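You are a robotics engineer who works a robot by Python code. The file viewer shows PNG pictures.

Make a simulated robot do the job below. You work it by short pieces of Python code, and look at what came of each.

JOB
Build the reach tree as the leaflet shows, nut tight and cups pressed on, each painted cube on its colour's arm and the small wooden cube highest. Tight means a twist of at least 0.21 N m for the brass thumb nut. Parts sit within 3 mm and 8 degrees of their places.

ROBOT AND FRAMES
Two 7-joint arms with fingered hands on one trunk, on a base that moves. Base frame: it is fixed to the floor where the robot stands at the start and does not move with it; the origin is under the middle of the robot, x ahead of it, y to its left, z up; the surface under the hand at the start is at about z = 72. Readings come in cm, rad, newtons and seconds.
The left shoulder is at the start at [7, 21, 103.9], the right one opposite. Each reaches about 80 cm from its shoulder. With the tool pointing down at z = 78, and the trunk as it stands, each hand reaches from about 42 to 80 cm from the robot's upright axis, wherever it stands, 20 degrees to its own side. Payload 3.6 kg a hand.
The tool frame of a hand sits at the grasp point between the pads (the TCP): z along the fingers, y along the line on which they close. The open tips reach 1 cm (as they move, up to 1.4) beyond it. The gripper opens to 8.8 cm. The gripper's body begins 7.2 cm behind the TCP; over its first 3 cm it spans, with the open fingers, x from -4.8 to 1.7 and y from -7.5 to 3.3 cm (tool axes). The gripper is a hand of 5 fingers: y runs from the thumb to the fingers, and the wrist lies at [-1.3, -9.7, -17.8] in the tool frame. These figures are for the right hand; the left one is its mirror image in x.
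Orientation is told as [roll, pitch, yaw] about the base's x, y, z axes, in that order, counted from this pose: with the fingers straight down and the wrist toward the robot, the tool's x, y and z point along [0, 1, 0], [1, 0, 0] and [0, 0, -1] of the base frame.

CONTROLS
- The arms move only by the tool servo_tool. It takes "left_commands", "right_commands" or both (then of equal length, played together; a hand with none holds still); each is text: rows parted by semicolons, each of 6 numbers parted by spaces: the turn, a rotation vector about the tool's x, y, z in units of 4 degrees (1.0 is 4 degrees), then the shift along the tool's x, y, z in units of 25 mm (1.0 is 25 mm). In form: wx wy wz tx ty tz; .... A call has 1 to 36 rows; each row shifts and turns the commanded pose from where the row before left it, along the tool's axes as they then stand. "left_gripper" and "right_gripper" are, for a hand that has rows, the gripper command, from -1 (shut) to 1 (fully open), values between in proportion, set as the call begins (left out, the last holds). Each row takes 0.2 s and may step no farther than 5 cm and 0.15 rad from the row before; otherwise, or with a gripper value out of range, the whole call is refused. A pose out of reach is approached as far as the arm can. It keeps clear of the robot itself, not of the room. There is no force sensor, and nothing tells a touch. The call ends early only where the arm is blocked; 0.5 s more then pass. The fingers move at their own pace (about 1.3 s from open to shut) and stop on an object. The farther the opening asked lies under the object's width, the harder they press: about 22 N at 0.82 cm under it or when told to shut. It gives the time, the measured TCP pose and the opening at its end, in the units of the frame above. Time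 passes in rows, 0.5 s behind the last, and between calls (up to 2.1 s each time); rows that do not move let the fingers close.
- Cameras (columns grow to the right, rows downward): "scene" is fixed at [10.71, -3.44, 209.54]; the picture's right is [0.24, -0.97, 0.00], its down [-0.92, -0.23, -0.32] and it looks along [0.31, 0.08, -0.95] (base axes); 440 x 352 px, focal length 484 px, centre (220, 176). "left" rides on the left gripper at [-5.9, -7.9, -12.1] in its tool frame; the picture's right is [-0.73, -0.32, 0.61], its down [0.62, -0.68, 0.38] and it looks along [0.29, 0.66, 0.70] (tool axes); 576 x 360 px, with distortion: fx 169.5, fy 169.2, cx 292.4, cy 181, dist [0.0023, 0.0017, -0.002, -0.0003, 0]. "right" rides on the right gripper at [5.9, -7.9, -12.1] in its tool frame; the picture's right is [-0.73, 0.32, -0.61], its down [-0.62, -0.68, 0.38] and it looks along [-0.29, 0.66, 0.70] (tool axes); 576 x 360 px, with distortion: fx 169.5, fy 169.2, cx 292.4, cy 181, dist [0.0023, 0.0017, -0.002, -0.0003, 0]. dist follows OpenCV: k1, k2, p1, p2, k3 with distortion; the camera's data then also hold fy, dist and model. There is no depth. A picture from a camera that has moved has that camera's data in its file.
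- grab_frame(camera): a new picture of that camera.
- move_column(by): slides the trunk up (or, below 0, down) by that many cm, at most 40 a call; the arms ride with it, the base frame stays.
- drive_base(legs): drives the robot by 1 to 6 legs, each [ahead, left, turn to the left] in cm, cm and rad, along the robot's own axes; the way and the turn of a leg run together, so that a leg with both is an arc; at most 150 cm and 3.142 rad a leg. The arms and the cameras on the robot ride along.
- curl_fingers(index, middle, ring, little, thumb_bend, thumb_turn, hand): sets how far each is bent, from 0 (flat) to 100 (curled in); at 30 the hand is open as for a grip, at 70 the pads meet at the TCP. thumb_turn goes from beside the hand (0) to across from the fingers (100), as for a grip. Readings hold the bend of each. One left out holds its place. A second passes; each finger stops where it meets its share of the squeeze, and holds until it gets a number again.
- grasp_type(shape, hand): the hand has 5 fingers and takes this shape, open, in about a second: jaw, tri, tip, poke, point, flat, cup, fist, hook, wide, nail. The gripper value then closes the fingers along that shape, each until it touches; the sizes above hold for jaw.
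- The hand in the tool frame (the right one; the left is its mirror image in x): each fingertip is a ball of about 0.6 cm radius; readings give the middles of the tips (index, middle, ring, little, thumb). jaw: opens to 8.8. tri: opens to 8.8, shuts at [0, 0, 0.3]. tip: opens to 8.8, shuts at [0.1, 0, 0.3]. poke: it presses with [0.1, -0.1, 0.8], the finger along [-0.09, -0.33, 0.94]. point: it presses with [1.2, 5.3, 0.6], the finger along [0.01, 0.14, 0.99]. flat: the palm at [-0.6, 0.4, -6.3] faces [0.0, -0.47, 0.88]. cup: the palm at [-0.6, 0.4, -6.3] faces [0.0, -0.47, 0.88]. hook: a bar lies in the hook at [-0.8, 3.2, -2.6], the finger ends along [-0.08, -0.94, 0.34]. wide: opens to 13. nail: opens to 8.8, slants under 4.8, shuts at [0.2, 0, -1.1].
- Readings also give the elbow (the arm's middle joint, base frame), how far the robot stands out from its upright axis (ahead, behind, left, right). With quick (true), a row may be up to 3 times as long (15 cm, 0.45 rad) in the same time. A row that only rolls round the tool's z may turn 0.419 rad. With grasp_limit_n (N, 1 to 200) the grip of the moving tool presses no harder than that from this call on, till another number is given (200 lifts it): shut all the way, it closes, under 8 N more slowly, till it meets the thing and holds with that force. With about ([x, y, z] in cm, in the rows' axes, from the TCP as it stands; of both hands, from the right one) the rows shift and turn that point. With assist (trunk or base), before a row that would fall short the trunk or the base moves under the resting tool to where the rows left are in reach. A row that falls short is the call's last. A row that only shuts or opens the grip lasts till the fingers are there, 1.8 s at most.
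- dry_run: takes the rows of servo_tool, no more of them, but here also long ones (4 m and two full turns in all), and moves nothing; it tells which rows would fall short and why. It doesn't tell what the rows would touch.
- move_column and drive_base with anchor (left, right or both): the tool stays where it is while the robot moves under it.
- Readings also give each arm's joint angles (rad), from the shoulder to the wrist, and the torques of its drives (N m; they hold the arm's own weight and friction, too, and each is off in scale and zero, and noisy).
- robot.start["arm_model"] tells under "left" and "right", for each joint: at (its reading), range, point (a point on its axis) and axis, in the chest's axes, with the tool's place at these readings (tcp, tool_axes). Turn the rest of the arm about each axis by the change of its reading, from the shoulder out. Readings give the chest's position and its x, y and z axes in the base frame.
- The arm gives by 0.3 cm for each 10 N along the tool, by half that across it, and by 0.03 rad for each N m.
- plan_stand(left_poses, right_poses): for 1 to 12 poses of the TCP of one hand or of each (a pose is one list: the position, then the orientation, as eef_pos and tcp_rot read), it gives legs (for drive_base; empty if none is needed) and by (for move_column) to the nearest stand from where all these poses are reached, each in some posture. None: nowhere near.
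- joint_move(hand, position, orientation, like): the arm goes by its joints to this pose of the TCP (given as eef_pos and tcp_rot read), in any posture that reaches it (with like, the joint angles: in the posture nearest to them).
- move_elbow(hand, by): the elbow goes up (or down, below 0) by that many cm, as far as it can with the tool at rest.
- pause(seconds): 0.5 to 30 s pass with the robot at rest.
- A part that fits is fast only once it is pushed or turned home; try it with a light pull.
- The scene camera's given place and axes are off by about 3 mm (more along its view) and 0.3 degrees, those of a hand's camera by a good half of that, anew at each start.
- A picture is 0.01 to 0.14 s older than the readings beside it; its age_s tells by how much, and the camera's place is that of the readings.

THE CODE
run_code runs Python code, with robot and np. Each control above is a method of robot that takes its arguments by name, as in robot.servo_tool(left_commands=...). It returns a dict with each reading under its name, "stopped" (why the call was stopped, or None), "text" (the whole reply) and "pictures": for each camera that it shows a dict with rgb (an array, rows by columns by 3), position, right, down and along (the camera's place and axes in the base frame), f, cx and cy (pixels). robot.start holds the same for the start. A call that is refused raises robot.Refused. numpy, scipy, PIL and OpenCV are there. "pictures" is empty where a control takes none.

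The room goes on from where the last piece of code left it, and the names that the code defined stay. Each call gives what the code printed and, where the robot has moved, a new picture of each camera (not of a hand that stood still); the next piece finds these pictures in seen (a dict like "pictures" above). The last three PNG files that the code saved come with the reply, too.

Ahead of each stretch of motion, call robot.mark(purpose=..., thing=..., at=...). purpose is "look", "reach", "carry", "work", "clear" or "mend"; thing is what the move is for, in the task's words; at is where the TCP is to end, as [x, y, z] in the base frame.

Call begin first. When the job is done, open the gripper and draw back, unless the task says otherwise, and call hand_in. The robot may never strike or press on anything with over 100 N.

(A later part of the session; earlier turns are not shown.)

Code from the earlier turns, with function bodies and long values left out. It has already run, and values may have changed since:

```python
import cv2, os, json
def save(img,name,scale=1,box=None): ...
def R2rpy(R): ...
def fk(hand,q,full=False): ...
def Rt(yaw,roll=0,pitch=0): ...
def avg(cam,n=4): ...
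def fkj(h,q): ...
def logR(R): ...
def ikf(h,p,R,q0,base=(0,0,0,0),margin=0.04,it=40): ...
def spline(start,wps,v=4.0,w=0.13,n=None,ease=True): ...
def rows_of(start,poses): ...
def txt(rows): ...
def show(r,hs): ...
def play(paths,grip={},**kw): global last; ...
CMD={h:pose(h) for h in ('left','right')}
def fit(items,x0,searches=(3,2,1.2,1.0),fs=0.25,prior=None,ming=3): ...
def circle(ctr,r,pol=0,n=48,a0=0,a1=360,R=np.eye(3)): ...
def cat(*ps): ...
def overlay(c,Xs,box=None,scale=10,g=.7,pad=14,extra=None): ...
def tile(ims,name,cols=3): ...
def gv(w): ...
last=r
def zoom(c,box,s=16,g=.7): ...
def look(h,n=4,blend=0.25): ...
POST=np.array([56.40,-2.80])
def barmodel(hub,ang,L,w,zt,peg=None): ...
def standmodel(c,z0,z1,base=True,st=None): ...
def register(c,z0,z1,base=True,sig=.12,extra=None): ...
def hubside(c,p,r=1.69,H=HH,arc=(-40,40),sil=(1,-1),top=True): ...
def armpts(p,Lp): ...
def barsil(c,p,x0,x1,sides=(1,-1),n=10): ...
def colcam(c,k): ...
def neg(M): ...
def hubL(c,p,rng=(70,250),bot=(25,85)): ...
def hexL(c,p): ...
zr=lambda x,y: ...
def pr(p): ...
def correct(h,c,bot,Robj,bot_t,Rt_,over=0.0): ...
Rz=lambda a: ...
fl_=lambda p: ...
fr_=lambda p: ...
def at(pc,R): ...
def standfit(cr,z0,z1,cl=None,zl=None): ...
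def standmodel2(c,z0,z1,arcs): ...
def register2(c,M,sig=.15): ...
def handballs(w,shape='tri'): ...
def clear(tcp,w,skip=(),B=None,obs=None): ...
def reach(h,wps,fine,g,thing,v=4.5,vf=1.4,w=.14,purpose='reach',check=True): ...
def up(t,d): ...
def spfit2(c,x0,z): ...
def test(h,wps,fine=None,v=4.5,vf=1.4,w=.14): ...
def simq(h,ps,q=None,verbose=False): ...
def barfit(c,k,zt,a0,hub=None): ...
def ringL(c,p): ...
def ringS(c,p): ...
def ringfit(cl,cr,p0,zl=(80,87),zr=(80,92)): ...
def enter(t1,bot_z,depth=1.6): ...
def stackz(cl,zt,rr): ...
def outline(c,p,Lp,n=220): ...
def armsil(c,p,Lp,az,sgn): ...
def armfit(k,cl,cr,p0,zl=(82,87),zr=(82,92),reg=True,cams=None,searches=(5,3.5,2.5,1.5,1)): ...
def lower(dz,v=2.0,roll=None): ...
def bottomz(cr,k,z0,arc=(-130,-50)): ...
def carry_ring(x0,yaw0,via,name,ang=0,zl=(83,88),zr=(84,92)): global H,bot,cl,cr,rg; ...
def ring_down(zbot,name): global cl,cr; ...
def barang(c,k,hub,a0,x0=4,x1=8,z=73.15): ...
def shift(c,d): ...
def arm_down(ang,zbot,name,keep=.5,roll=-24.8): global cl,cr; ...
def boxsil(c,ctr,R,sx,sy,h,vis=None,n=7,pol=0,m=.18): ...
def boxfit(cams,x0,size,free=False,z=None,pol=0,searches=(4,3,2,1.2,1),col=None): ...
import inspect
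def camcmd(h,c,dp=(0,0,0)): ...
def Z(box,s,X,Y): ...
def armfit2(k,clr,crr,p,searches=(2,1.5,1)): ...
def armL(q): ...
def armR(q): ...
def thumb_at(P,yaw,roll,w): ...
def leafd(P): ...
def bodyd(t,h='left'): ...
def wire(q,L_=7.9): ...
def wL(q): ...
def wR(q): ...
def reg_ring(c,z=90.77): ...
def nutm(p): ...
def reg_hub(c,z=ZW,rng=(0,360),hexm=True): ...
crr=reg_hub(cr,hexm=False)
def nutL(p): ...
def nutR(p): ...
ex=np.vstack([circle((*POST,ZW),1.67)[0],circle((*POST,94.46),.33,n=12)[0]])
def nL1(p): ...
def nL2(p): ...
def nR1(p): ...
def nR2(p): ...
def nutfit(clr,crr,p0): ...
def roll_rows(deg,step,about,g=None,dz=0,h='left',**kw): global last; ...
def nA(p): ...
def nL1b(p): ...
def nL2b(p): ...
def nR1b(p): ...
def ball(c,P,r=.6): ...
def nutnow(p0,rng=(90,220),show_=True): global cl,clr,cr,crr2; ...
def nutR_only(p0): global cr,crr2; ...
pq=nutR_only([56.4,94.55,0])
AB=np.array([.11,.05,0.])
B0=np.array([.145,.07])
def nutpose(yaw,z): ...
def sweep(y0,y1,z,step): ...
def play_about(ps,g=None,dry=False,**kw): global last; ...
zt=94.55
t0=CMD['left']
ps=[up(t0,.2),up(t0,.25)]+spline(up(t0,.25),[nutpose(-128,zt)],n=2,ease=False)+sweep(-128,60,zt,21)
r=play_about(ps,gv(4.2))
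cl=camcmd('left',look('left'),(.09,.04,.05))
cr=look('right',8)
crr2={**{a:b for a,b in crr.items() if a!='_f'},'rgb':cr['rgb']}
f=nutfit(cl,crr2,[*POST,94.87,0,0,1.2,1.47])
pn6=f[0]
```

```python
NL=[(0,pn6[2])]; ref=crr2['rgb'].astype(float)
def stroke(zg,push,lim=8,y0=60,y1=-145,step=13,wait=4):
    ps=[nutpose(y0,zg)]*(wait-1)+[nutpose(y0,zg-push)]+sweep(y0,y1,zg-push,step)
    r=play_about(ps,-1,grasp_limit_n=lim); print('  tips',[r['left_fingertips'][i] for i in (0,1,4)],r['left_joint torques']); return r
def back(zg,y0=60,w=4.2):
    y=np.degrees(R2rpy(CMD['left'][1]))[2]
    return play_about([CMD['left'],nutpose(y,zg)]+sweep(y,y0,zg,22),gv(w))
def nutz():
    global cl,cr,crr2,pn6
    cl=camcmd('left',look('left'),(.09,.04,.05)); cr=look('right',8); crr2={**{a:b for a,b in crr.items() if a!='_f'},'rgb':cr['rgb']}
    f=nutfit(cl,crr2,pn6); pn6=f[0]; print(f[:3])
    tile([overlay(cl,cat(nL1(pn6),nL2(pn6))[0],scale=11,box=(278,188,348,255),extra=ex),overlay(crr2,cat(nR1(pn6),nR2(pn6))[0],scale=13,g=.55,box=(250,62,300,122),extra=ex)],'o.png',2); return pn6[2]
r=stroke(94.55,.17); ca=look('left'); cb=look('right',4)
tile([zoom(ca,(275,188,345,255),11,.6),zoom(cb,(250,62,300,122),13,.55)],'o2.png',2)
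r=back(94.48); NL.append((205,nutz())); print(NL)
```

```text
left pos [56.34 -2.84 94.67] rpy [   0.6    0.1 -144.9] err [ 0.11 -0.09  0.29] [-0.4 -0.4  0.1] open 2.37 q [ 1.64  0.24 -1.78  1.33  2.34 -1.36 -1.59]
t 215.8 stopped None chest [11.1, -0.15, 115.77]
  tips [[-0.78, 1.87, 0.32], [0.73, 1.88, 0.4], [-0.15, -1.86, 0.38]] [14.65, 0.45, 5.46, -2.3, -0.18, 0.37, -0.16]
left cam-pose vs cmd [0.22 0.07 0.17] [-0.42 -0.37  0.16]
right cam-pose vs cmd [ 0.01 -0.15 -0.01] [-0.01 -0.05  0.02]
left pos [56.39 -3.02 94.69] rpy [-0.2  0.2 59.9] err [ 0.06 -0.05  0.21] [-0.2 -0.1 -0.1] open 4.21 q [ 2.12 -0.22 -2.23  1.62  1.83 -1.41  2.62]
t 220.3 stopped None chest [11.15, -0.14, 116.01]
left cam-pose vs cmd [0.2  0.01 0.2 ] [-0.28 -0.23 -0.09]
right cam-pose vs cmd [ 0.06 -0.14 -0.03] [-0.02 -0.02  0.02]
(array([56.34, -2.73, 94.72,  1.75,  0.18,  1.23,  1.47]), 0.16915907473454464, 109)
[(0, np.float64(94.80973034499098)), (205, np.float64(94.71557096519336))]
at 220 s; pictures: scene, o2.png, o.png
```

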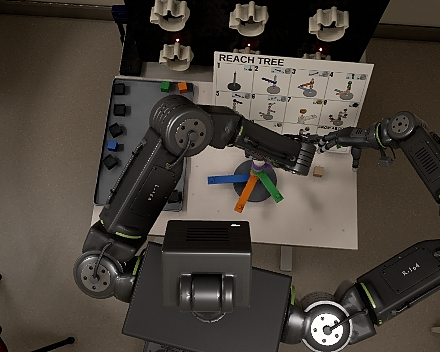

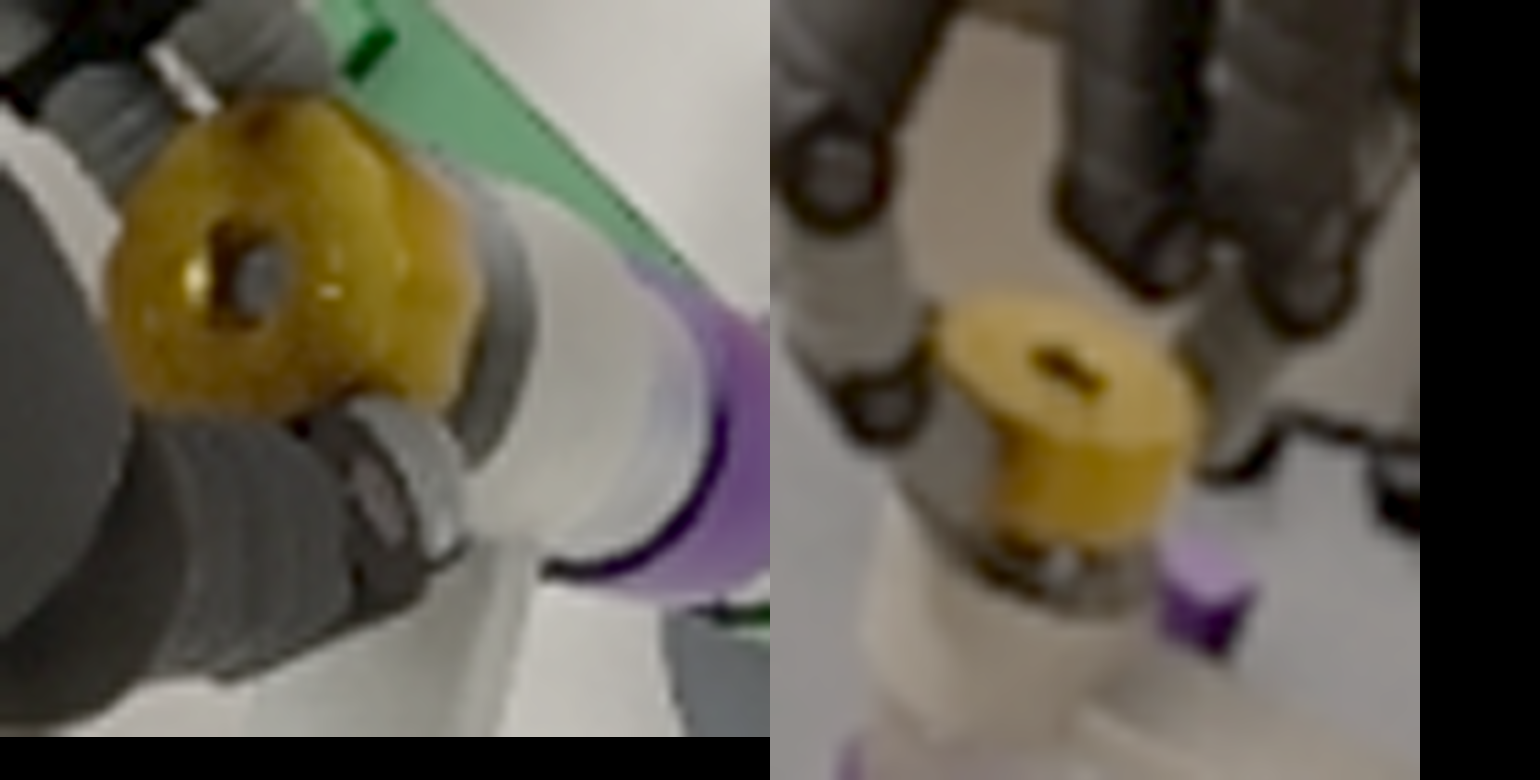

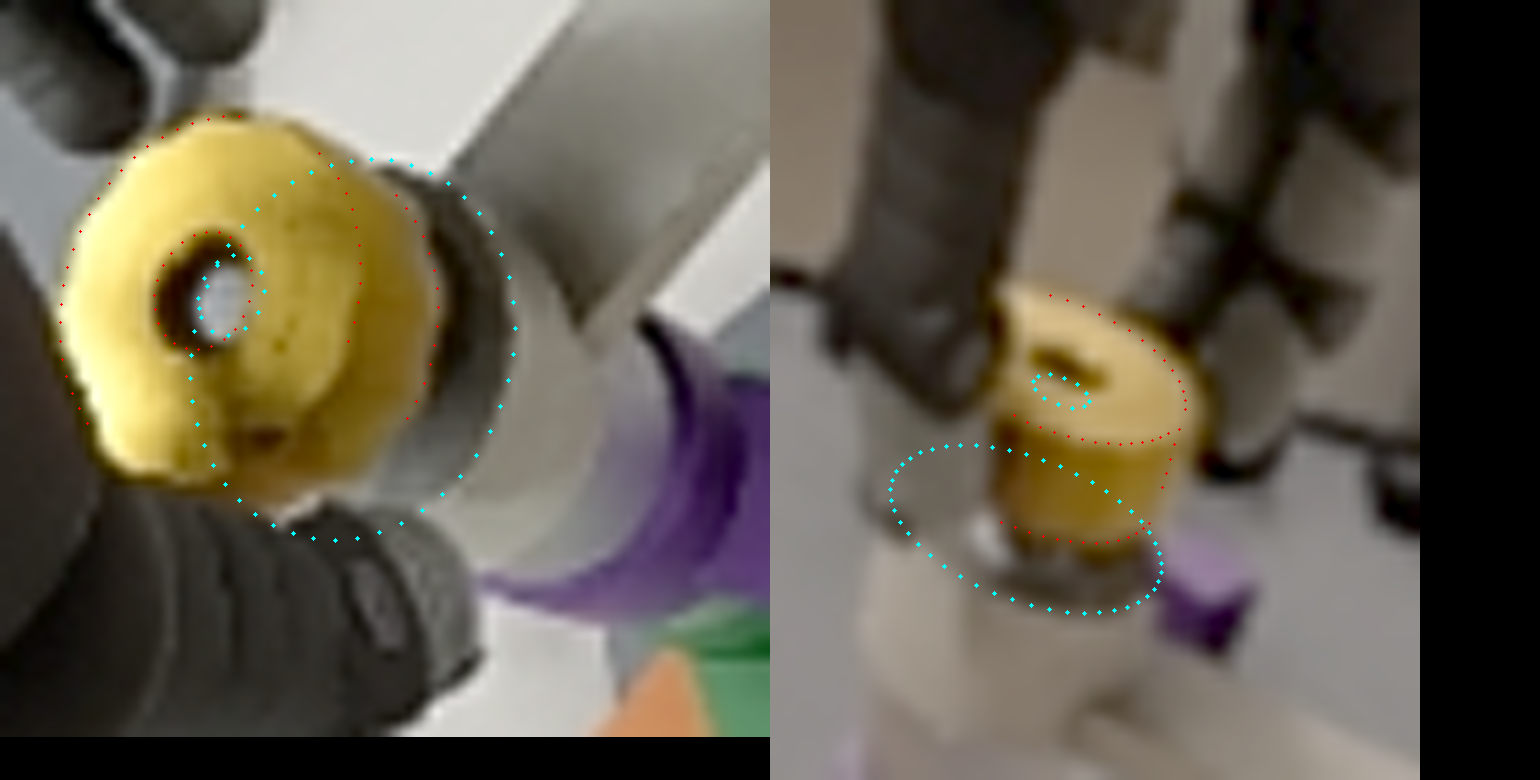

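```python
CRN=crr2
robot.mark(purpose='reach',thing="stand's base, to steady it",at=[55.0,-16.5,73.2])
r=robot.grasp_type(shape='flat',hand='right'); last=r; FT=np.array(r['right_fingertips']); print(FT,r['right_bend'],r['right_joint angles'],r['right_elbow'])
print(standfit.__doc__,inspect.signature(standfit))
```

```text
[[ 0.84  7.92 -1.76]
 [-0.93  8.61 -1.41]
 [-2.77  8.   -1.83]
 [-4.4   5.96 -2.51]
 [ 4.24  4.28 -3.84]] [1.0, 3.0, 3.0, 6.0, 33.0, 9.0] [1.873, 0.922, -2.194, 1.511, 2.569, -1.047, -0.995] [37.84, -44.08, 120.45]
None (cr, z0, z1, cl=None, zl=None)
at 221 s; pictures: scene, right
```

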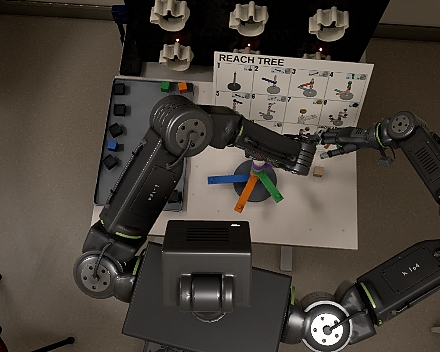

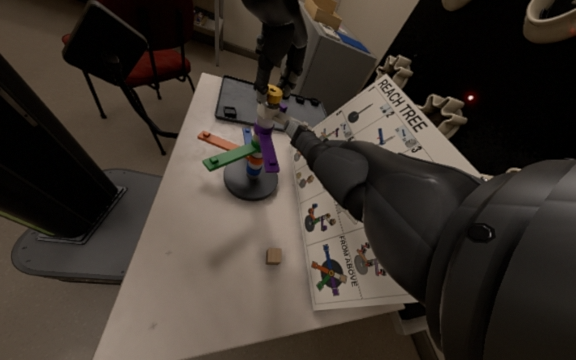

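```python
Rr=Rt(82,0); tip=np.r_[np.array(POST)+4.3*np.array([np.cos(np.radians(262)),np.sin(np.radians(262))]),74.3]
TH=(tip-Rr@FT[1],Rr); print(TH[0],[TH[0]+Rr@x for x in FT])
A=[(np.array([56.0,-24,85.]),Rt(79,7)),(np.array([54.6,-19.5,76.5]),Rr)]
r=reach('right',A,[(TH[0]+[0,-.5,1.3],Rr),up(TH,.5)],None,"stand's base, to steady it",v=3.5,vf=1.6)
if r:
    tq0=np.array(r['right_joint torques']); print(tq0,r['right_joint angles'])
    cr=look('right',4); save(zoom(cr,(100,0,440,300),3,.55),'o.png')
```

```text
[ 53.68 -15.45  72.89] [array([53.95, -7.5 , 74.65]), array([55.8 , -7.06, 74.3 ]), array([57.54, -7.92, 74.72]), array([ 58.87, -10.17,  75.4 ]), array([ 50.08, -10.63,  76.73])]
11 rows: every row is in reach
right pos [ 53.78 -15.37  73.33] rpy [-0.   0.1 82. ] err [ 0.1   0.08 -0.06] [-0.1  0.   0. ] open 0.0 q [ 1.43  0.83 -2.21  1.72  2.08 -0.35 -1.07]
t 225.0 stopped None chest [11.14, -0.12, 115.99]
  elbow [40.02, -41.71, 111.0] tips [[0.84, 7.92, -1.76], [-0.91, 8.93, -1.77], [3.45, 4.77, -4.03]]
[10.41  1.86  5.92  0.45  0.19  0.17 -0.04] [1.426, 0.826, -2.211, 1.717, 2.075, -0.346, -1.072]
right cam-pose vs cmd [ 0.2   0.16 -0.07] [-0.   -0.07  0.19]
at 225 s; pictures: scene, right, o.png
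```

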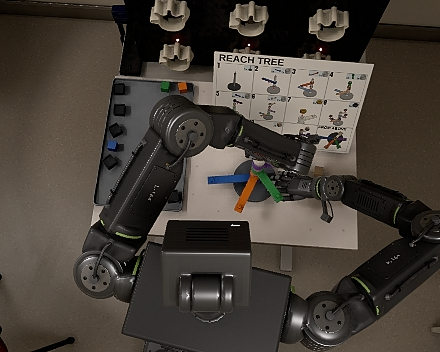

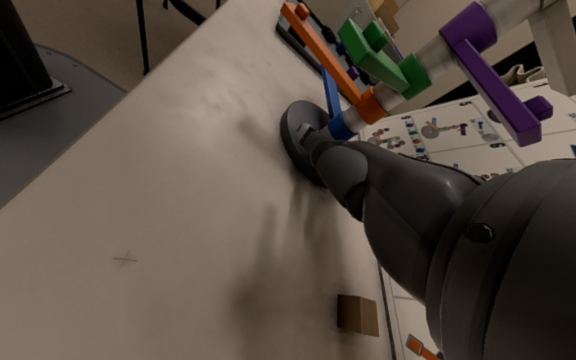

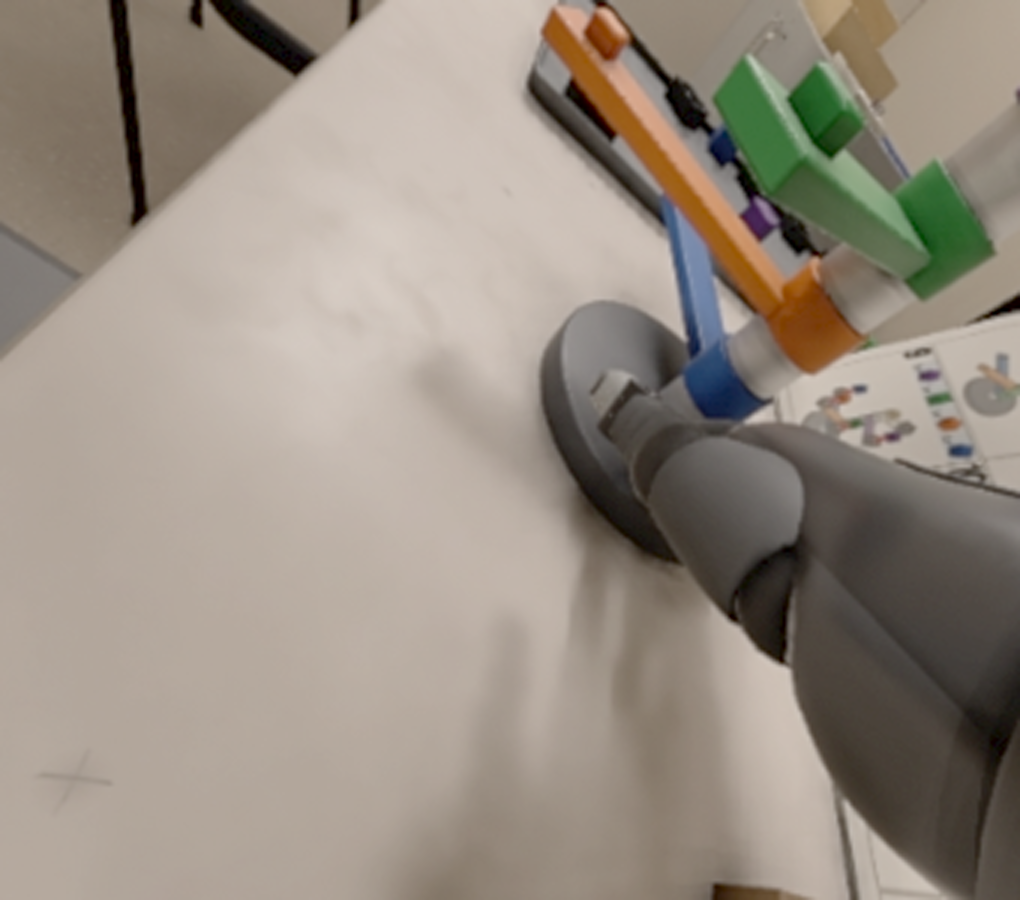

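```python
t0=CMD['right']; robot.mark(purpose='work',thing="stand's base, held down",at=[round(float(x),1) for x in up(t0,-1.35)[0]])
r=play({'right':[up(t0,-.5),up(t0,-.85),up(t0,-1.1),up(t0,-1.35)]}); print(r['right_fingertips'],r['right_bend'],np.array(r['right_joint torques'])-tq0)
def jac(h,q):
    J=[]; p0,R0=fk(h,q)
    for i in range(7):
        d=np.array(q,float); d[i]+=1e-4; p1,R1=fk(h,d); J.append(np.r_[(p1-p0)/1e-4/100,logR(R1@R0.T)/1e-4])
    return np.array(J).T
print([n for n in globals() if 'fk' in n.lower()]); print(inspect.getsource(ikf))
```

```text
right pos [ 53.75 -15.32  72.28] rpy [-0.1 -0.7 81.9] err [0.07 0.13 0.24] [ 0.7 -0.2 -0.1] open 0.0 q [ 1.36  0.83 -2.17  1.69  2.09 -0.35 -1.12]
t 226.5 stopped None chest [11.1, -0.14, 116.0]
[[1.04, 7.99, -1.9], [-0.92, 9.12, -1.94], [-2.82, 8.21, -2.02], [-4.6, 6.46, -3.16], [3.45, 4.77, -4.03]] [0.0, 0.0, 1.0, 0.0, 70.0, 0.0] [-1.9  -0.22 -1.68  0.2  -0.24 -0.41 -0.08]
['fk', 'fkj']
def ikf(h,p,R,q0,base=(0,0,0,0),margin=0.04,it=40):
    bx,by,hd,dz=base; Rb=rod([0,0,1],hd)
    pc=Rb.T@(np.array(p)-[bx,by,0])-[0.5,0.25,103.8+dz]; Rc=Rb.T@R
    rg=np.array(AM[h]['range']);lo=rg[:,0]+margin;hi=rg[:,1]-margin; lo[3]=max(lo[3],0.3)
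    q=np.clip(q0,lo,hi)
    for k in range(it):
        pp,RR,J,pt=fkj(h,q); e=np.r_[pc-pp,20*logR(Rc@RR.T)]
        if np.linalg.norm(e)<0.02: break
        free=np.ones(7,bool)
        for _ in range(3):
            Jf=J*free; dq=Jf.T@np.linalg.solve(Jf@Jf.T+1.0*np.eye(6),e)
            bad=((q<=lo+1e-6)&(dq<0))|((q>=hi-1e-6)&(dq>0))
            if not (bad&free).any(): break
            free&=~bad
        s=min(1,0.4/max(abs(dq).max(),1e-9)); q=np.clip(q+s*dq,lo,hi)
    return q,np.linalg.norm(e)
at 226 s; pictures: scene, right
```

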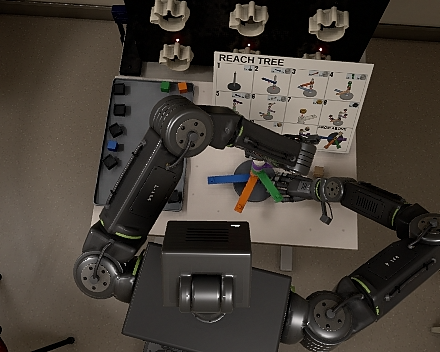

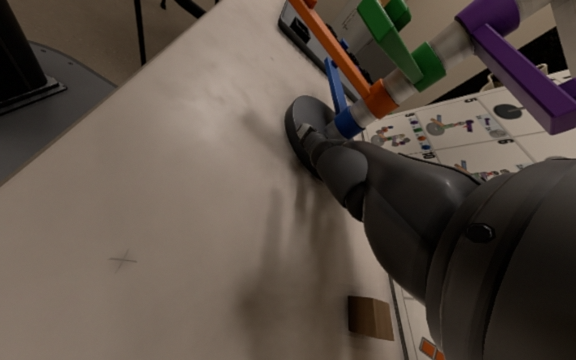

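```python
t0=CMD['right']; r=play({'right':[up(t0,-.35),up(t0,-.7)]}); print(r['right_fingertips'],np.array(r['right_joint torques'])-tq0)
def wrench(h,r,tq0):
    pp,RR,J,pt=fkj(h,np.array(r[h+'_joint angles'])); Jm=np.vstack([J[:3]/100,J[3:]/20]); return -np.linalg.lstsq(Jm.T,np.array(r[h+'_joint torques'])-tq0,rcond=None)[0]
print(wrench('right',r,tq0))
def nutL_only():
    global cl
    cl=camcmd('left',look('left'),(.09,.04,.05))
    fz=fit([(colcam(cl,'brass'),lambda p:nL1(np.r_[p,0,0,1.23,1.47])),(cl,lambda p:circle(p,.48,1,16,60,230))],pn6[:3],(2,1.5,1),fs=.4,prior=lambda p:(p[:2]-pn6[:2])*30); print('nut top',fz[:3])
    return zoom(cl,(278,188,348,255),9,.7)
robot.mark(purpose='work',thing='brass thumb nut',at=[56.3,-2.8,94.3])
ims=[nutL_only()]; zg=94.4
for i in range(2):
    r=stroke(zg,.1); zg-=.08; r=back(zg); ims.append(nutL_only())
tile(ims,'o.png',3)
```

```text
right pos [ 53.75 -15.31  71.83] rpy [-0.4 -1.6 81.9] err [0.07 0.14 0.49] [ 1.5 -0.6 -0.1] open 0.0 q [ 1.33  0.83 -2.13  1.67  2.11 -0.35 -1.16]
t 227.6 stopped None chest [11.1, -0.17, 115.98]
[[0.98, 8.16, -2.13], [-0.96, 9.26, -1.98], [-2.79, 8.15, -2.07], [-4.6, 6.46, -3.16], [3.45, 4.77, -4.03]] [-4.31  0.05 -3.95 -0.32 -0.63 -0.74 -0.06]
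[ 4.04 -1.01  8.45  1.07  0.51  0.37]
left cam-pose vs cmd [0.15 0.01 0.21] [-0.25 -0.23 -0.1 ]
nut top (array([56.35, -2.73, 94.75]), 0.1843901925726338, 51)
left pos [56.31 -2.77 94.38] rpy [   0.3    0.2 -145. ] err [ 0.08 -0.02  0.08] [-0.1 -0.3 -0. ] open 1.73 q [ 1.63  0.24 -1.78  1.32  2.33 -1.36 -1.6 ]
t 233.1 stopped None chest [11.08, -0.02, 116.16]
  tips [[-0.69, 1.39, 0.38], [0.75, 1.64, 0.28], [0.13, -1.51, 0.23]] [15.55, 0.53, 6.43, -1.48, 0.51, -0.1, 0.01]
left pos [56.41 -3.   94.42] rpy [-0.3  0.3 59.8] err [ 0.08 -0.03  0.1 ] [-0.4 -0.2 -0.2] open 4.11 q [ 2.11 -0.21 -2.23  1.62  1.82 -1.41  2.63]
t 238.1 stopped None chest [10.97, -0.1, 115.93]
left cam-pose vs cmd [0.15 0.1  0.15] [-0.43 -0.33 -0.25]
nut top (array([56.39, -2.73, 94.57]), 0.14337127608619943, 52)
left pos [56.38 -2.8  94.38] rpy [   0.3   -0.1 -145.1] err [ 0.15 -0.05  0.16] [-0.3 -0.1 -0.1] open 2.53 q [ 1.65  0.24 -1.81  1.32  2.36 -1.35 -1.61]
t 243.8 stopped None chest [11.09, -0.08, 115.79]
  tips [[-0.77, 1.82, 0.24], [0.66, 1.89, 0.46], [-0.07, -1.92, 0.21]] [15.56, 0.66, 6.04, -1.79, 0.3, -0.21, -0.02]
left pos [56.27 -3.19 94.41] rpy [-0.5  0.1 60. ] err [-0.06 -0.22  0.17] [-0.3 -0.3 -0. ] open 4.15 q [ 2.11 -0.22 -2.23  1.62  1.82 -1.42  2.63]
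t 248.8 stopped None chest [11.0, -0.12, 115.99]
left cam-pose vs cmd [0.05 0.04 0.11] [-0.25 -0.28 -0.12]
nut top (array([56.45, -2.73, 94.6 ]), 0.13828675429443926, 52)
at 249 s; pictures: scene, right, o.png
```

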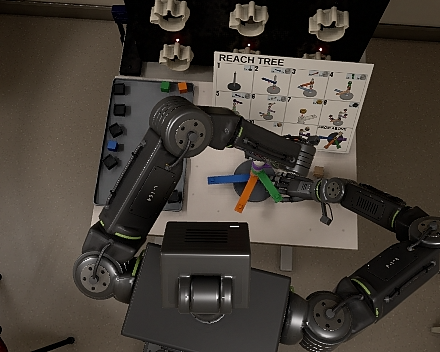

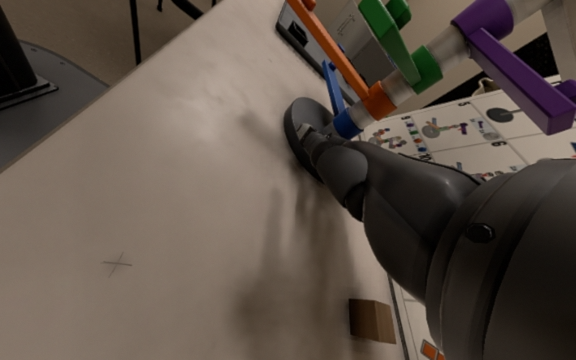

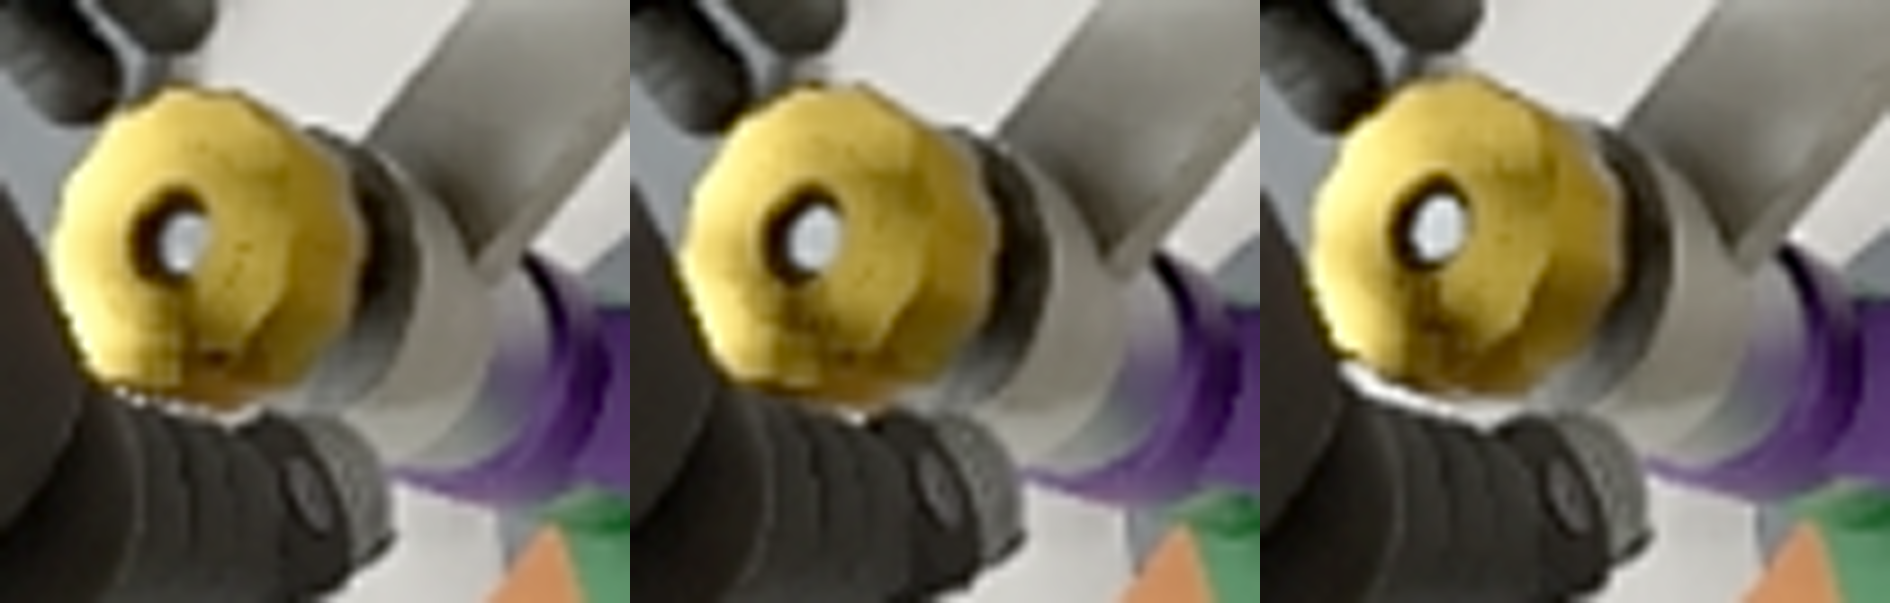

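```python
pp,RR,J,pt=fkj('left',np.array(last['left_joint angles'])); print('j7 axis in tool',RR.T@J[3:,6]/20,'lever',RR.T@J[:3,6]); print('j6',RR.T@J[3:,5]/20,RR.T@J[:3,5]); print('j5',RR.T@J[3:,4]/20,RR.T@J[:3,4])
def studdepth(c):
    f1=fit([(c,lambda p:circle((p[0],p[1],94.55),p[2],1,24))],[*POST,.5],(3,2,1.5,1)); 
    f2=fit([(c,lambda p:circle((p[0],p[1],94.55),p[2],-1,24))],[f1[0][0]+.02,f1[0][1]-.1,.3],(2,1.5,1)); print('hole',f1[0],'stud',f2[0],'offset',f2[0][:2]-f1[0][:2])
studdepth(cl)
ims=[]
for i in range(2):
    r=stroke(zg,.08); zg-=.07; r=back(zg); ims.append(nutL_only()); studdepth(cl)
tile(ims,'o.png',3)
```

```text
j7 axis in tool [-0.  -0.6 -0.8] lever [-2.96  1.   -0.76]
j6 [ 0.87 -0.39  0.29] [ -9.81 -15.88   7.96]
j5 [ 0.48  0.59 -0.64] [16.79 -7.79  5.43]
hole [56.48 -2.73  0.52] stud [56.49 -2.87  0.29] offset [ 0.02 -0.14]
left pos [56.27 -2.73 94.15] rpy [   0.2   -0.1 -144.7] err [ 0.04  0.02 -0.01] [-0.3 -0.   0.3] open 1.79 q [ 1.62  0.24 -1.79  1.32  2.33 -1.35 -1.6 ]
t 254.6 stopped None chest [11.04, 0.03, 116.17]
  tips [[-0.76, 1.35, 0.32], [0.81, 1.62, 0.27], [-0.26, -1.48, 0.19]] [15.7, -0.88, 7.33, -1.59, 0.84, 0.67, -0.13]
left pos [56.44 -3.03 94.31] rpy [-0.3  0.1 60. ] err [ 0.11 -0.06  0.14] [-0.2 -0.3  0. ] open 4.17 q [ 2.1  -0.22 -2.23  1.62  1.82 -1.42  2.63]
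t 259.3 stopped None chest [11.04, -0.05, 115.95]
left cam-pose vs cmd [0.25 0.06 0.1 ] [-0.28 -0.22  0.16]
nut top (array([56.39, -2.72, 94.55]), 0.19694864453713312, 53)
hole [56.4  -2.76  0.5 ] stud [56.42 -2.84  0.3 ] offset [ 0.01 -0.08]
left pos [56.31 -2.91 94.17] rpy [   0.2    0.1 -145.1] err [ 0.08 -0.16  0.08] [-0.2 -0.2 -0.1] open 1.32 q [ 1.62  0.24 -1.79  1.32  2.33 -1.35 -1.61]
t 265.1 stopped None chest [11.05, -0.08, 116.46]
  tips [[-0.72, 1.26, 0.37], [0.85, 1.46, 0.4], [0.08, -1.6, 0.36]] [15.41, 2.65, 6.25, -1.46, 0.18, -0.4, 0.03]
left pos [56.4  -3.04 94.21] rpy [-0.3  0.  60. ] err [ 0.07 -0.07  0.11] [-0.1 -0.2  0. ] open 4.22 q [ 2.08 -0.21 -2.23  1.62  1.8  -1.42  2.64]
t 269.8 stopped None chest [11.04, -0.1, 116.51]
left cam-pose vs cmd [0.18 0.04 0.12] [-0.14 -0.3   0.05]
nut top (array([56.35, -2.73, 94.5 ]), 0.0932972907744284, 47)
hole [56.37 -2.8   0.5 ] stud [56.37 -2.83  0.3 ] offset [ 0.   -0.04]
at 270 s; pictures: scene, o.png
```

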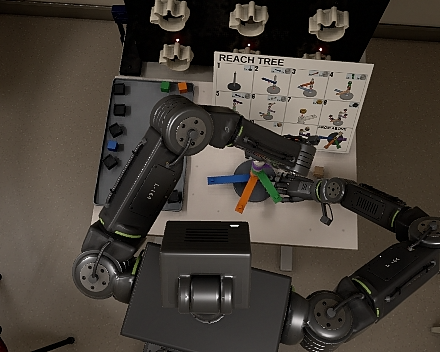

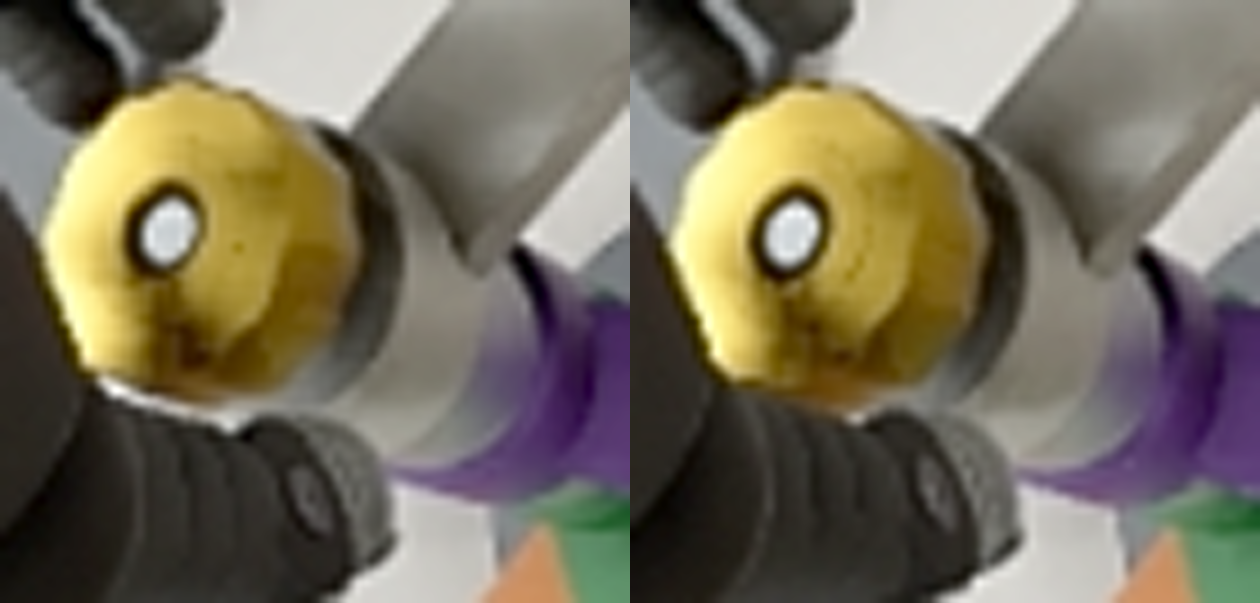

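```python
TQ=np.array([[14.65,0.45,5.46,-2.3,-0.18,0.37,-0.16],[15.55,0.53,6.43,-1.48,0.51,-0.1,0.01],[15.56,0.66,6.04,-1.79,0.3,-0.21,-0.02],[15.7,-0.88,7.33,-1.59,0.84,0.67,-0.13],[15.41,2.65,6.25,-1.46,0.18,-0.4,0.03]])
tqb=TQ[1:].mean(0); qe=[1.63,0.24,-1.79,1.32,2.33,-1.35,-1.6]
def wrench2(q,dt):
    pp,RR,J,pt=fkj('left',np.array(q)); Jm=np.vstack([J[:3]/100,J[3:]/20]); w=1/np.array([.4,.4,.3,.3,.1,.1,.03])
    A_=np.vstack([Jm.T*w[:,None],np.diag([0,0,0,1/.15,1/.15,0])]); return np.linalg.lstsq(A_,np.r_[dt*w,np.zeros(6)],rcond=None)[0]   # what the hand exerts
for t_ in TQ: print(wrench2(qe,t_-tqb))
r=stroke(zg,.08); print('exerted',wrench2(r['left_joint angles'],np.array(r['left_joint torques'])-tqb))
ca=look('left'); im0=zoom(ca,(275,188,345,255),9,.6)
zg-=.07; r=back(zg); im=nutL_only(); studdepth(cl); tile([im0,im],'o.png',2)
```

```text
[ 2.41 -1.1  -3.9   0.07  0.02 -0.08]
[-0.49  0.07  0.08  0.03 -0.    0.01]
[ 0.13  0.73 -0.39  0.07  0.01 -0.05]
[ 0.55 -4.12 -0.04  0.01  0.04 -0.04]
[-0.19  3.32  0.35 -0.11 -0.05  0.08]
left pos [56.15 -2.68 94.04] rpy [   0.3    0.2 -144.9] err [-0.08  0.07  0.02] [-0.1 -0.4  0.1] open 1.97 q [ 1.59  0.24 -1.77  1.32  2.29 -1.35 -1.6 ]
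t 275.6 stopped None chest [11.02, -0.01, 117.14]
  tips [[-0.7, 1.4, 0.35], [0.82, 1.54, 0.29], [-0.33, -1.41, 0.27]] [15.74, -0.74, 7.38, -1.12, 0.61, 0.65, -0.1]
exerted [ 0.29 -3.87 -0.19  0.09 -0.09 -0.01]
left cam-pose vs cmd [ 0.14  0.32 -0.05] [-0.14 -0.28 -0.03]
left pos [56.36 -2.97 94.09] rpy [-0.3  0.2 60.1] err [ 0.03 -0.    0.06] [-0.3 -0.2  0.1] open 4.15 q [ 2.06 -0.22 -2.24  1.61  1.79 -1.41  2.65]
t 280.4 stopped None chest [10.97, -0.0, 117.35]
left cam-pose vs cmd [0.11 0.18 0.11] [-0.33 -0.38  0.03]
nut top (array([56.35, -2.72, 94.42]), 0.17178647029015492, 51)
hole [56.39 -2.86  0.5 ] stud [56.38 -2.86  0.3 ] offset [-0.01  0.  ]
at 280 s; pictures: scene, o.png
```

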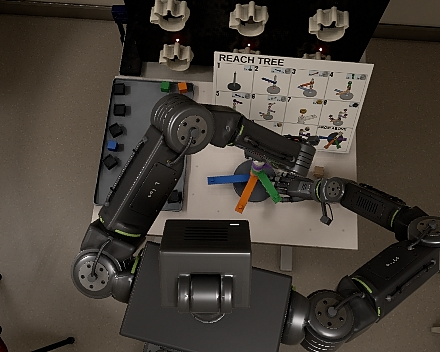

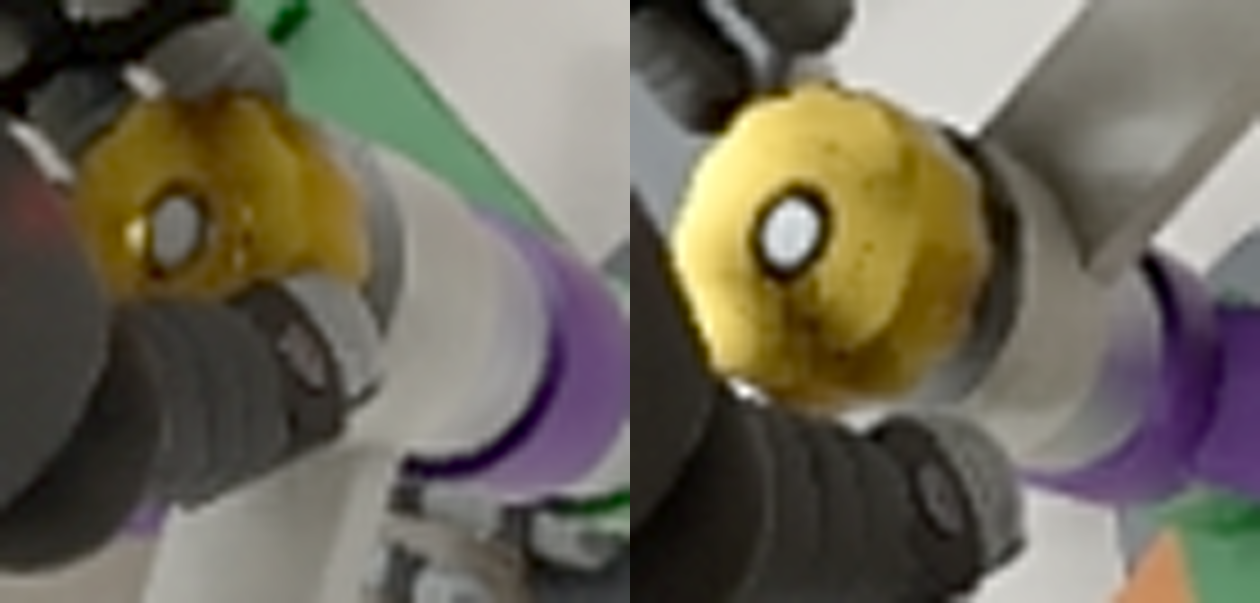

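```python
CRH=look('right',4); refR=CRH['rgb'].astype(np.float32).mean(2)
def standshift():
    c=avg('right',2); g=c['rgb'].astype(np.float32).mean(2); out=[]
    for (x0,y0,x1,y1) in ((500,80,570,140),(345,5,415,60),(100,240,150,285),(340,290,400,345)):
        s,_=cv2.phaseCorrelate(refR[y0:y1,x0:x1],g[y0:y1,x0:x1],cv2.createHanningWindow((x1-x0,y1-y0),cv2.CV_32F)); out.append(np.round(s,1))
    return out
def part(y1,z,lim=8,first=False,step=13):
    y0=np.degrees(R2rpy(CMD['left'][1]))[2]
    ps=([CMD['left']]*3+[nutpose(y0,z)] if first else [])+sweep(y0,y1,z,step)
    r=play_about(ps,-1 if first else None,**({'grasp_limit_n':lim} if first else {}))
    print('  tips',[r['left_fingertips'][i] for i in (0,1,4)],r['left_joint torques'],'stand',standshift()); return r
for i,y1 in enumerate((-8,-76,-145)):
    r=part(y1,zg-.07,first=(i==0))
    if r['left_joint torques'][6]<-0.24: break
if y1==-145: print('exerted',wrench2(r['left_joint angles'],np.array(r['left_joint torques'])-tqb))
print(r['right_eef_pos'],r['right_tcp_rot'],r['right_joint torques'])
ca=look('left'); save(zoom(ca,(265,178,355,255),9,.6),'o.png')
```

```text
right cam-pose vs cmd [0.14 0.32 0.8 ] [ 2.11 -0.88  0.12]
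left pos [56.29 -3.23 94.07] rpy [-0.4 -0.2 -8. ] err [ 0.1  -0.26  0.11] [-0.4 -0.2 -0. ] open 1.92 q [ 1.95  0.2  -2.12  2.04  0.99 -1.11  1.93]
t 284.1 stopped None chest [11.0, -0.17, 117.27]
  tips [[-0.72, 1.39, 0.26], [0.68, 1.64, 0.26], [-0.34, -1.69, 0.2]] [11.31, 1.52, 5.0, -1.78, -0.23, -0.36, -0.11] stand [array([-0.4,  0.1]), array([-0.1,  0.3]), array([0.3, 1. ]), array([0.2, 0.1])]
left pos [56.19 -3.11 94.08] rpy [  0.1  -0.2 -76.1] err [ 0.05 -0.26  0.12] [-0.2 -0.2 -0.1] open 1.9 q [ 1.93  0.4  -2.18  1.88  1.78 -0.39 -0.01]
t 286.2 stopped None chest [10.95, -0.16, 117.27]
  tips [[-0.79, 1.49, 0.31], [0.8, 1.49, 0.34], [-0.54, -1.47, 0.15]] [12.99, 1.77, 5.88, -3.06, -0.29, 0.27, -0.15] stand [array([ 0.4, -0.4]), array([ 0.3, -0.3]), array([0.9, 0.8]), array([ 0.1, -0.1])]
left pos [56.2  -2.8  93.93] rpy [   0.3   -0.1 -144.8] err [-0.03 -0.05 -0.03] [-0.3 -0.2  0.2] open 1.9 q [ 1.59  0.24 -1.78  1.31  2.3  -1.34 -1.61]
t 288.2 stopped None chest [11.02, -0.03, 117.33]
  tips [[-0.71, 1.4, 0.34], [0.8, 1.49, 0.34], [-0.54, -1.47, 0.15]] [15.69, -0.26, 7.12, -1.88, 0.32, 0.41, -0.15] stand [array([ 0.2, -0.3]), array([ 0.2, -0.2]), array([0.7, 1.4]), array([0.3, 0.4])]
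exerted [ 1.54 -2.45 -0.35  0.11 -0.01 -0.11]
[53.76, -15.17, 72.15] [-0.01, -0.039, 1.433] [5.42, 3.23, 0.0, -1.15, -0.81, -0.73, -0.13]
left cam-pose vs cmd [ 0.05  0.21 -0.  ] [-0.08 -0.26  0.16]
at 288 s; pictures: scene, left, o.png
```

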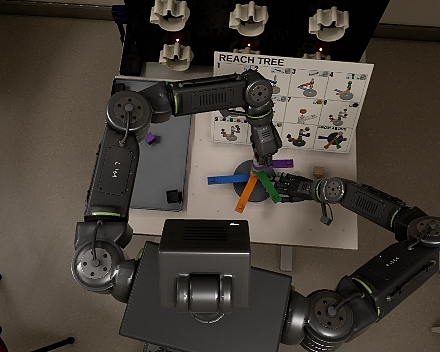

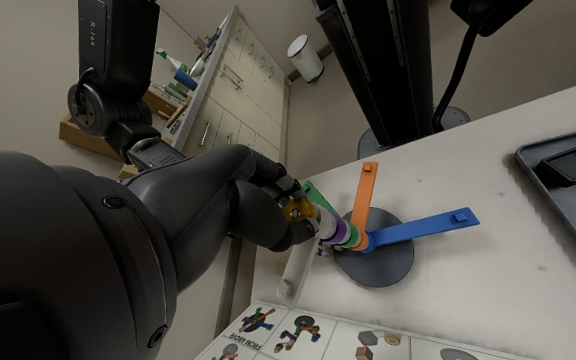

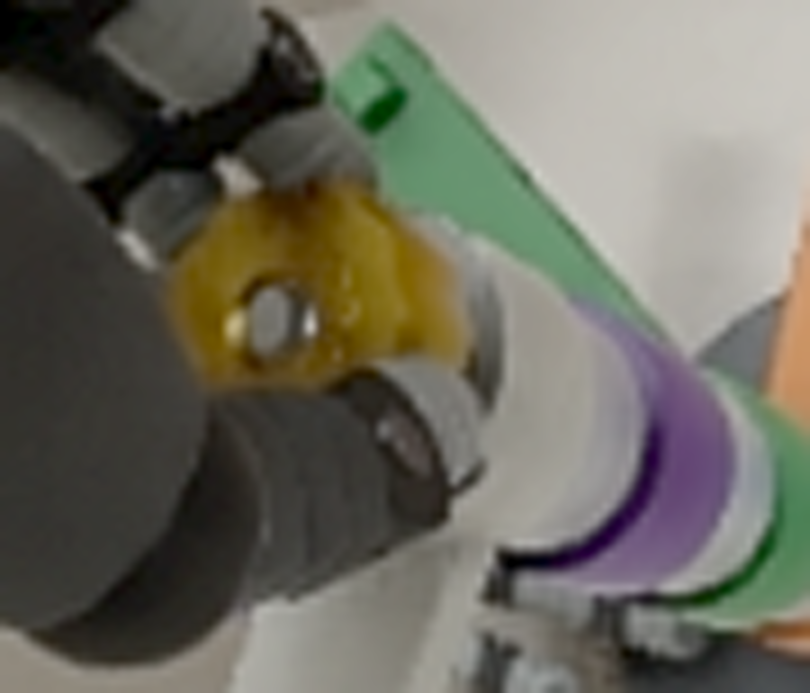

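```python
r=play_about([CMD['left']]*2,gv(4.2)); tq_free_end=np.array(r['left_joint torques']); print(tq_free_end,r['left_fingertips'][4]) if False else None
zg-=.06; y=-145
r=play_about([nutpose(y,zg)]+sweep(y,60,zg,22)); tq_free=np.array(r['left_joint torques']); print(tq_free_end,tq_free)
im=nutL_only(); studdepth(cl); tile([im,zoom(cl,(255,140,455,350),3,.7)],'o.png',2)
```

```text
left pos [56.41 -2.86 94.04] rpy [   0.3   -0.1 -144.9] err [ 0.18 -0.11  0.08] [-0.3 -0.1  0.1] open 4.2 q [ 1.59  0.24 -1.78  1.31  2.3  -1.35 -1.61]
t 289.8 stopped None chest [11.07, -0.06, 117.33]
left pos [56.46 -3.15 94.11] rpy [-0.2 -0.1 60.1] err [ 0.13 -0.18  0.14] [-0.  -0.3  0.1] open 4.2 q [ 2.06 -0.23 -2.24  1.61  1.79 -1.41  2.65]
t 293.3 stopped None chest [10.99, -0.14, 117.28]
[14.64  0.46  6.39 -1.15  0.49  0.    0.04] [11.39  3.01  3.75 -2.99 -0.19 -0.43 -0.03]
left cam-pose vs cmd [0.   0.05 0.07] [-0.17 -0.26  0.18]
nut top (array([56.33, -2.72, 94.42]), 0.16854094170335113, 49)
hole [56.35 -2.87  0.5 ] stud [56.35 -2.82  0.3 ] offset [-0.    0.05]
at 293 s; pictures: scene, left, o.png
```

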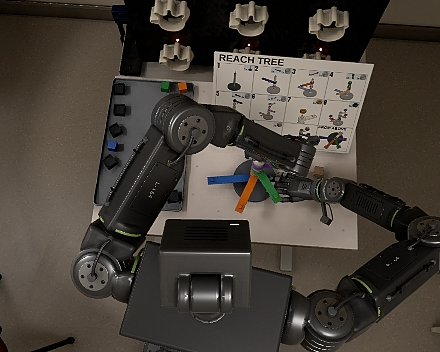

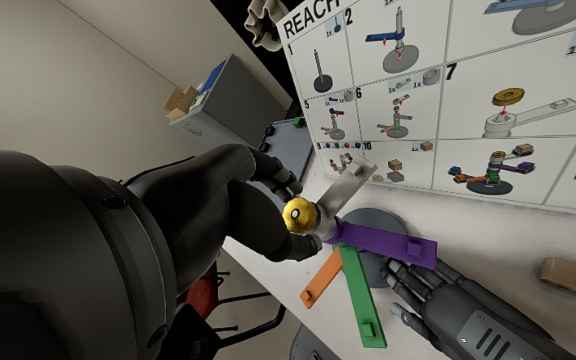

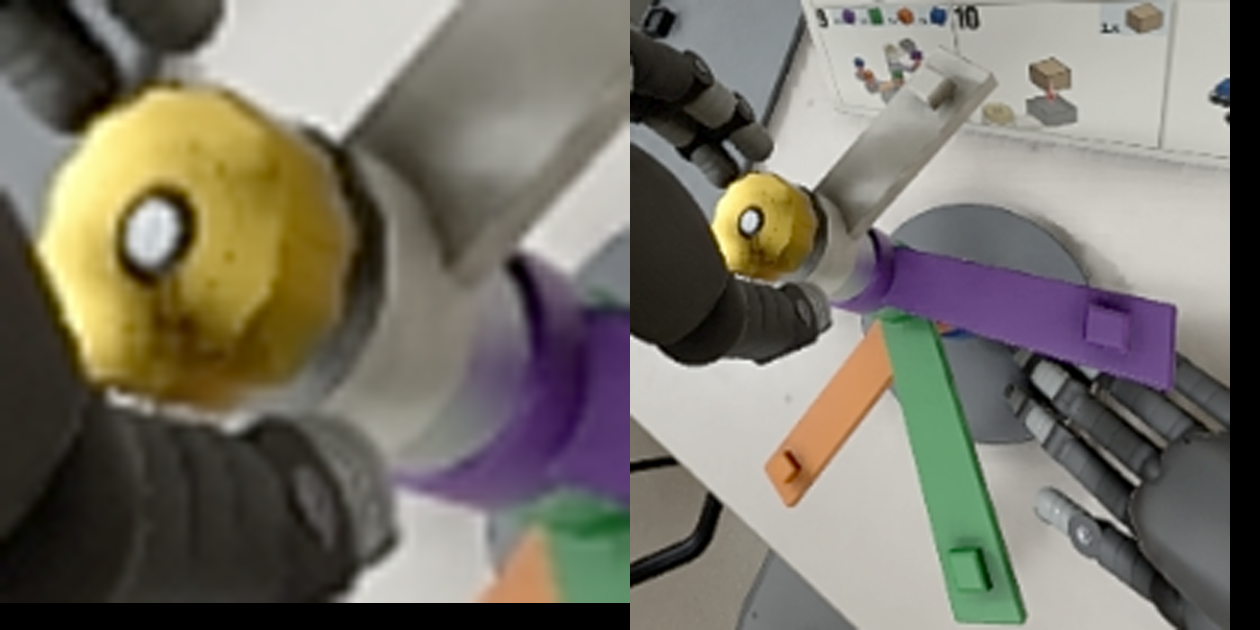

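```python
for i,y1 in enumerate((25,-10,-45,-80,-115,-145)):
    r=part(y1,zg-.03,lim=14,first=(i==0),step=10)
    if r['left_joint torques'][6]<-0.24: break
print(r['right_eef_pos'],r['right_tcp_rot'],r['right_joint torques'])
ca=look('left'); save(zoom(ca,(265,178,355,255),9,.6),'o.png')
```

```text
left pos [56.32 -3.12 93.96] rpy [-0.2 -0.1 25. ] err [ 0.06 -0.13  0.02] [-0.2 -0.2 -0. ] open 1.79 q [ 2.01 -0.02 -2.15  1.88  1.32 -1.32  2.36]
t 296.8 stopped None chest [11.04, -0.16, 117.08]
  tips [[-0.72, 1.28, 0.27], [0.81, 1.52, 0.29], [-0.39, -1.38, 0.19]] [12.66, 3.24, 4.39, -1.65, -0.13, -0.79, -0.14] stand [array([ 0.1, -0.5]), array([-0.4, -0.7]), array([ 0.9, -0.2]), array([-0. , -0.7])]
left pos [56.27 -3.15 93.93] rpy [ 0.2 -0.1 -9.8] err [ 0.08 -0.18 -0.01] [ 0.1 -0.1  0.2] open 1.5 q [ 1.91  0.22 -2.08  2.04  0.97 -1.14  1.87]
t 298.3 stopped None chest [11.06, -0.04, 117.28]
  tips [[-0.73, 1.35, 0.42], [0.8, 1.46, 0.37], [-0.62, -1.39, 0.23]] [12.28, 1.73, 5.85, -1.44, -0.53, -0.32, -0.13] stand [array([-0.1, -0.4]), array([-0.1, -0.4]), array([0.8, 0.2]), array([ 0. , -0.4])]
left pos [56.03 -3.18 94.03] rpy [ -0.2  -0.3 -44.6] err [-0.11 -0.27  0.09] [-0.4 -0.1  0.4] open 1.5 q [ 1.96  0.35 -2.18  2.03  0.96 -0.64  1.29]
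t 299.8 stopped None chest [10.97, -0.02, 117.3]
  tips [[-0.86, 1.09, 0.35], [0.8, 1.46, 0.37], [-0.4, -1.47, 0.23]] [14.61, 2.67, 5.2, -3.98, -0.65, -0.72, -0.14] stand [array([-0.3, -0. ]), array([-0. ,  0.3]), array([2.5, 0.2]), array([ 0.3, -0.4])]
left pos [56.18 -2.95 93.88] rpy [ -0.1  -0.3 -79.5] err [ 0.04 -0.11 -0.06] [-0.3  0.   0.5] open 1.21 q [ 1.84  0.45 -2.08  1.85  1.81 -0.49 -0.14]
t 301.5 stopped None chest [10.97, -0.14, 117.27]
  tips [[-0.88, 1.19, 0.46], [0.83, 1.35, 0.45], [-0.77, -1.22, 0.21]] [13.97, 1.75, 7.22, -2.6, -0.29, 0.48, -0.24] stand [array([-0. , -0.5]), array([-0.4, -0.7]), array([1.1, 1.1]), array([ 0.1, -0.1])]
left pos [56.15 -2.79 93.91] rpy [   0.     0.1 -114.4] err [-0.03 -0.01 -0.03] [ 0.1 -0.   0.6] open 1.34 q [ 1.61  0.41 -1.78  1.58  2.17 -0.99 -1.06]
t 303.0 stopped None chest [10.98, 0.07, 116.75]
  tips [[-0.88, 1.19, 0.46], [0.83, 1.35, 0.45], [-0.72, -1.27, 0.21]] [15.5, 0.49, 8.24, -2.76, -0.15, 0.73, -0.35] stand [array([-1.7,  0.5]), array([-1.6,  0.5]), array([1.1, 2.4]), array([-0.5,  0.1])]
[53.84, -15.09, 72.17] [-0.01, -0.041, 1.432] [4.77, 2.42, 0.11, -1.39, -0.79, -0.86, -0.13]
left cam-pose vs cmd [0.03 0.21 0.06] [0.13 0.11 0.71]
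at 303 s; pictures: scene, left, o.png
```

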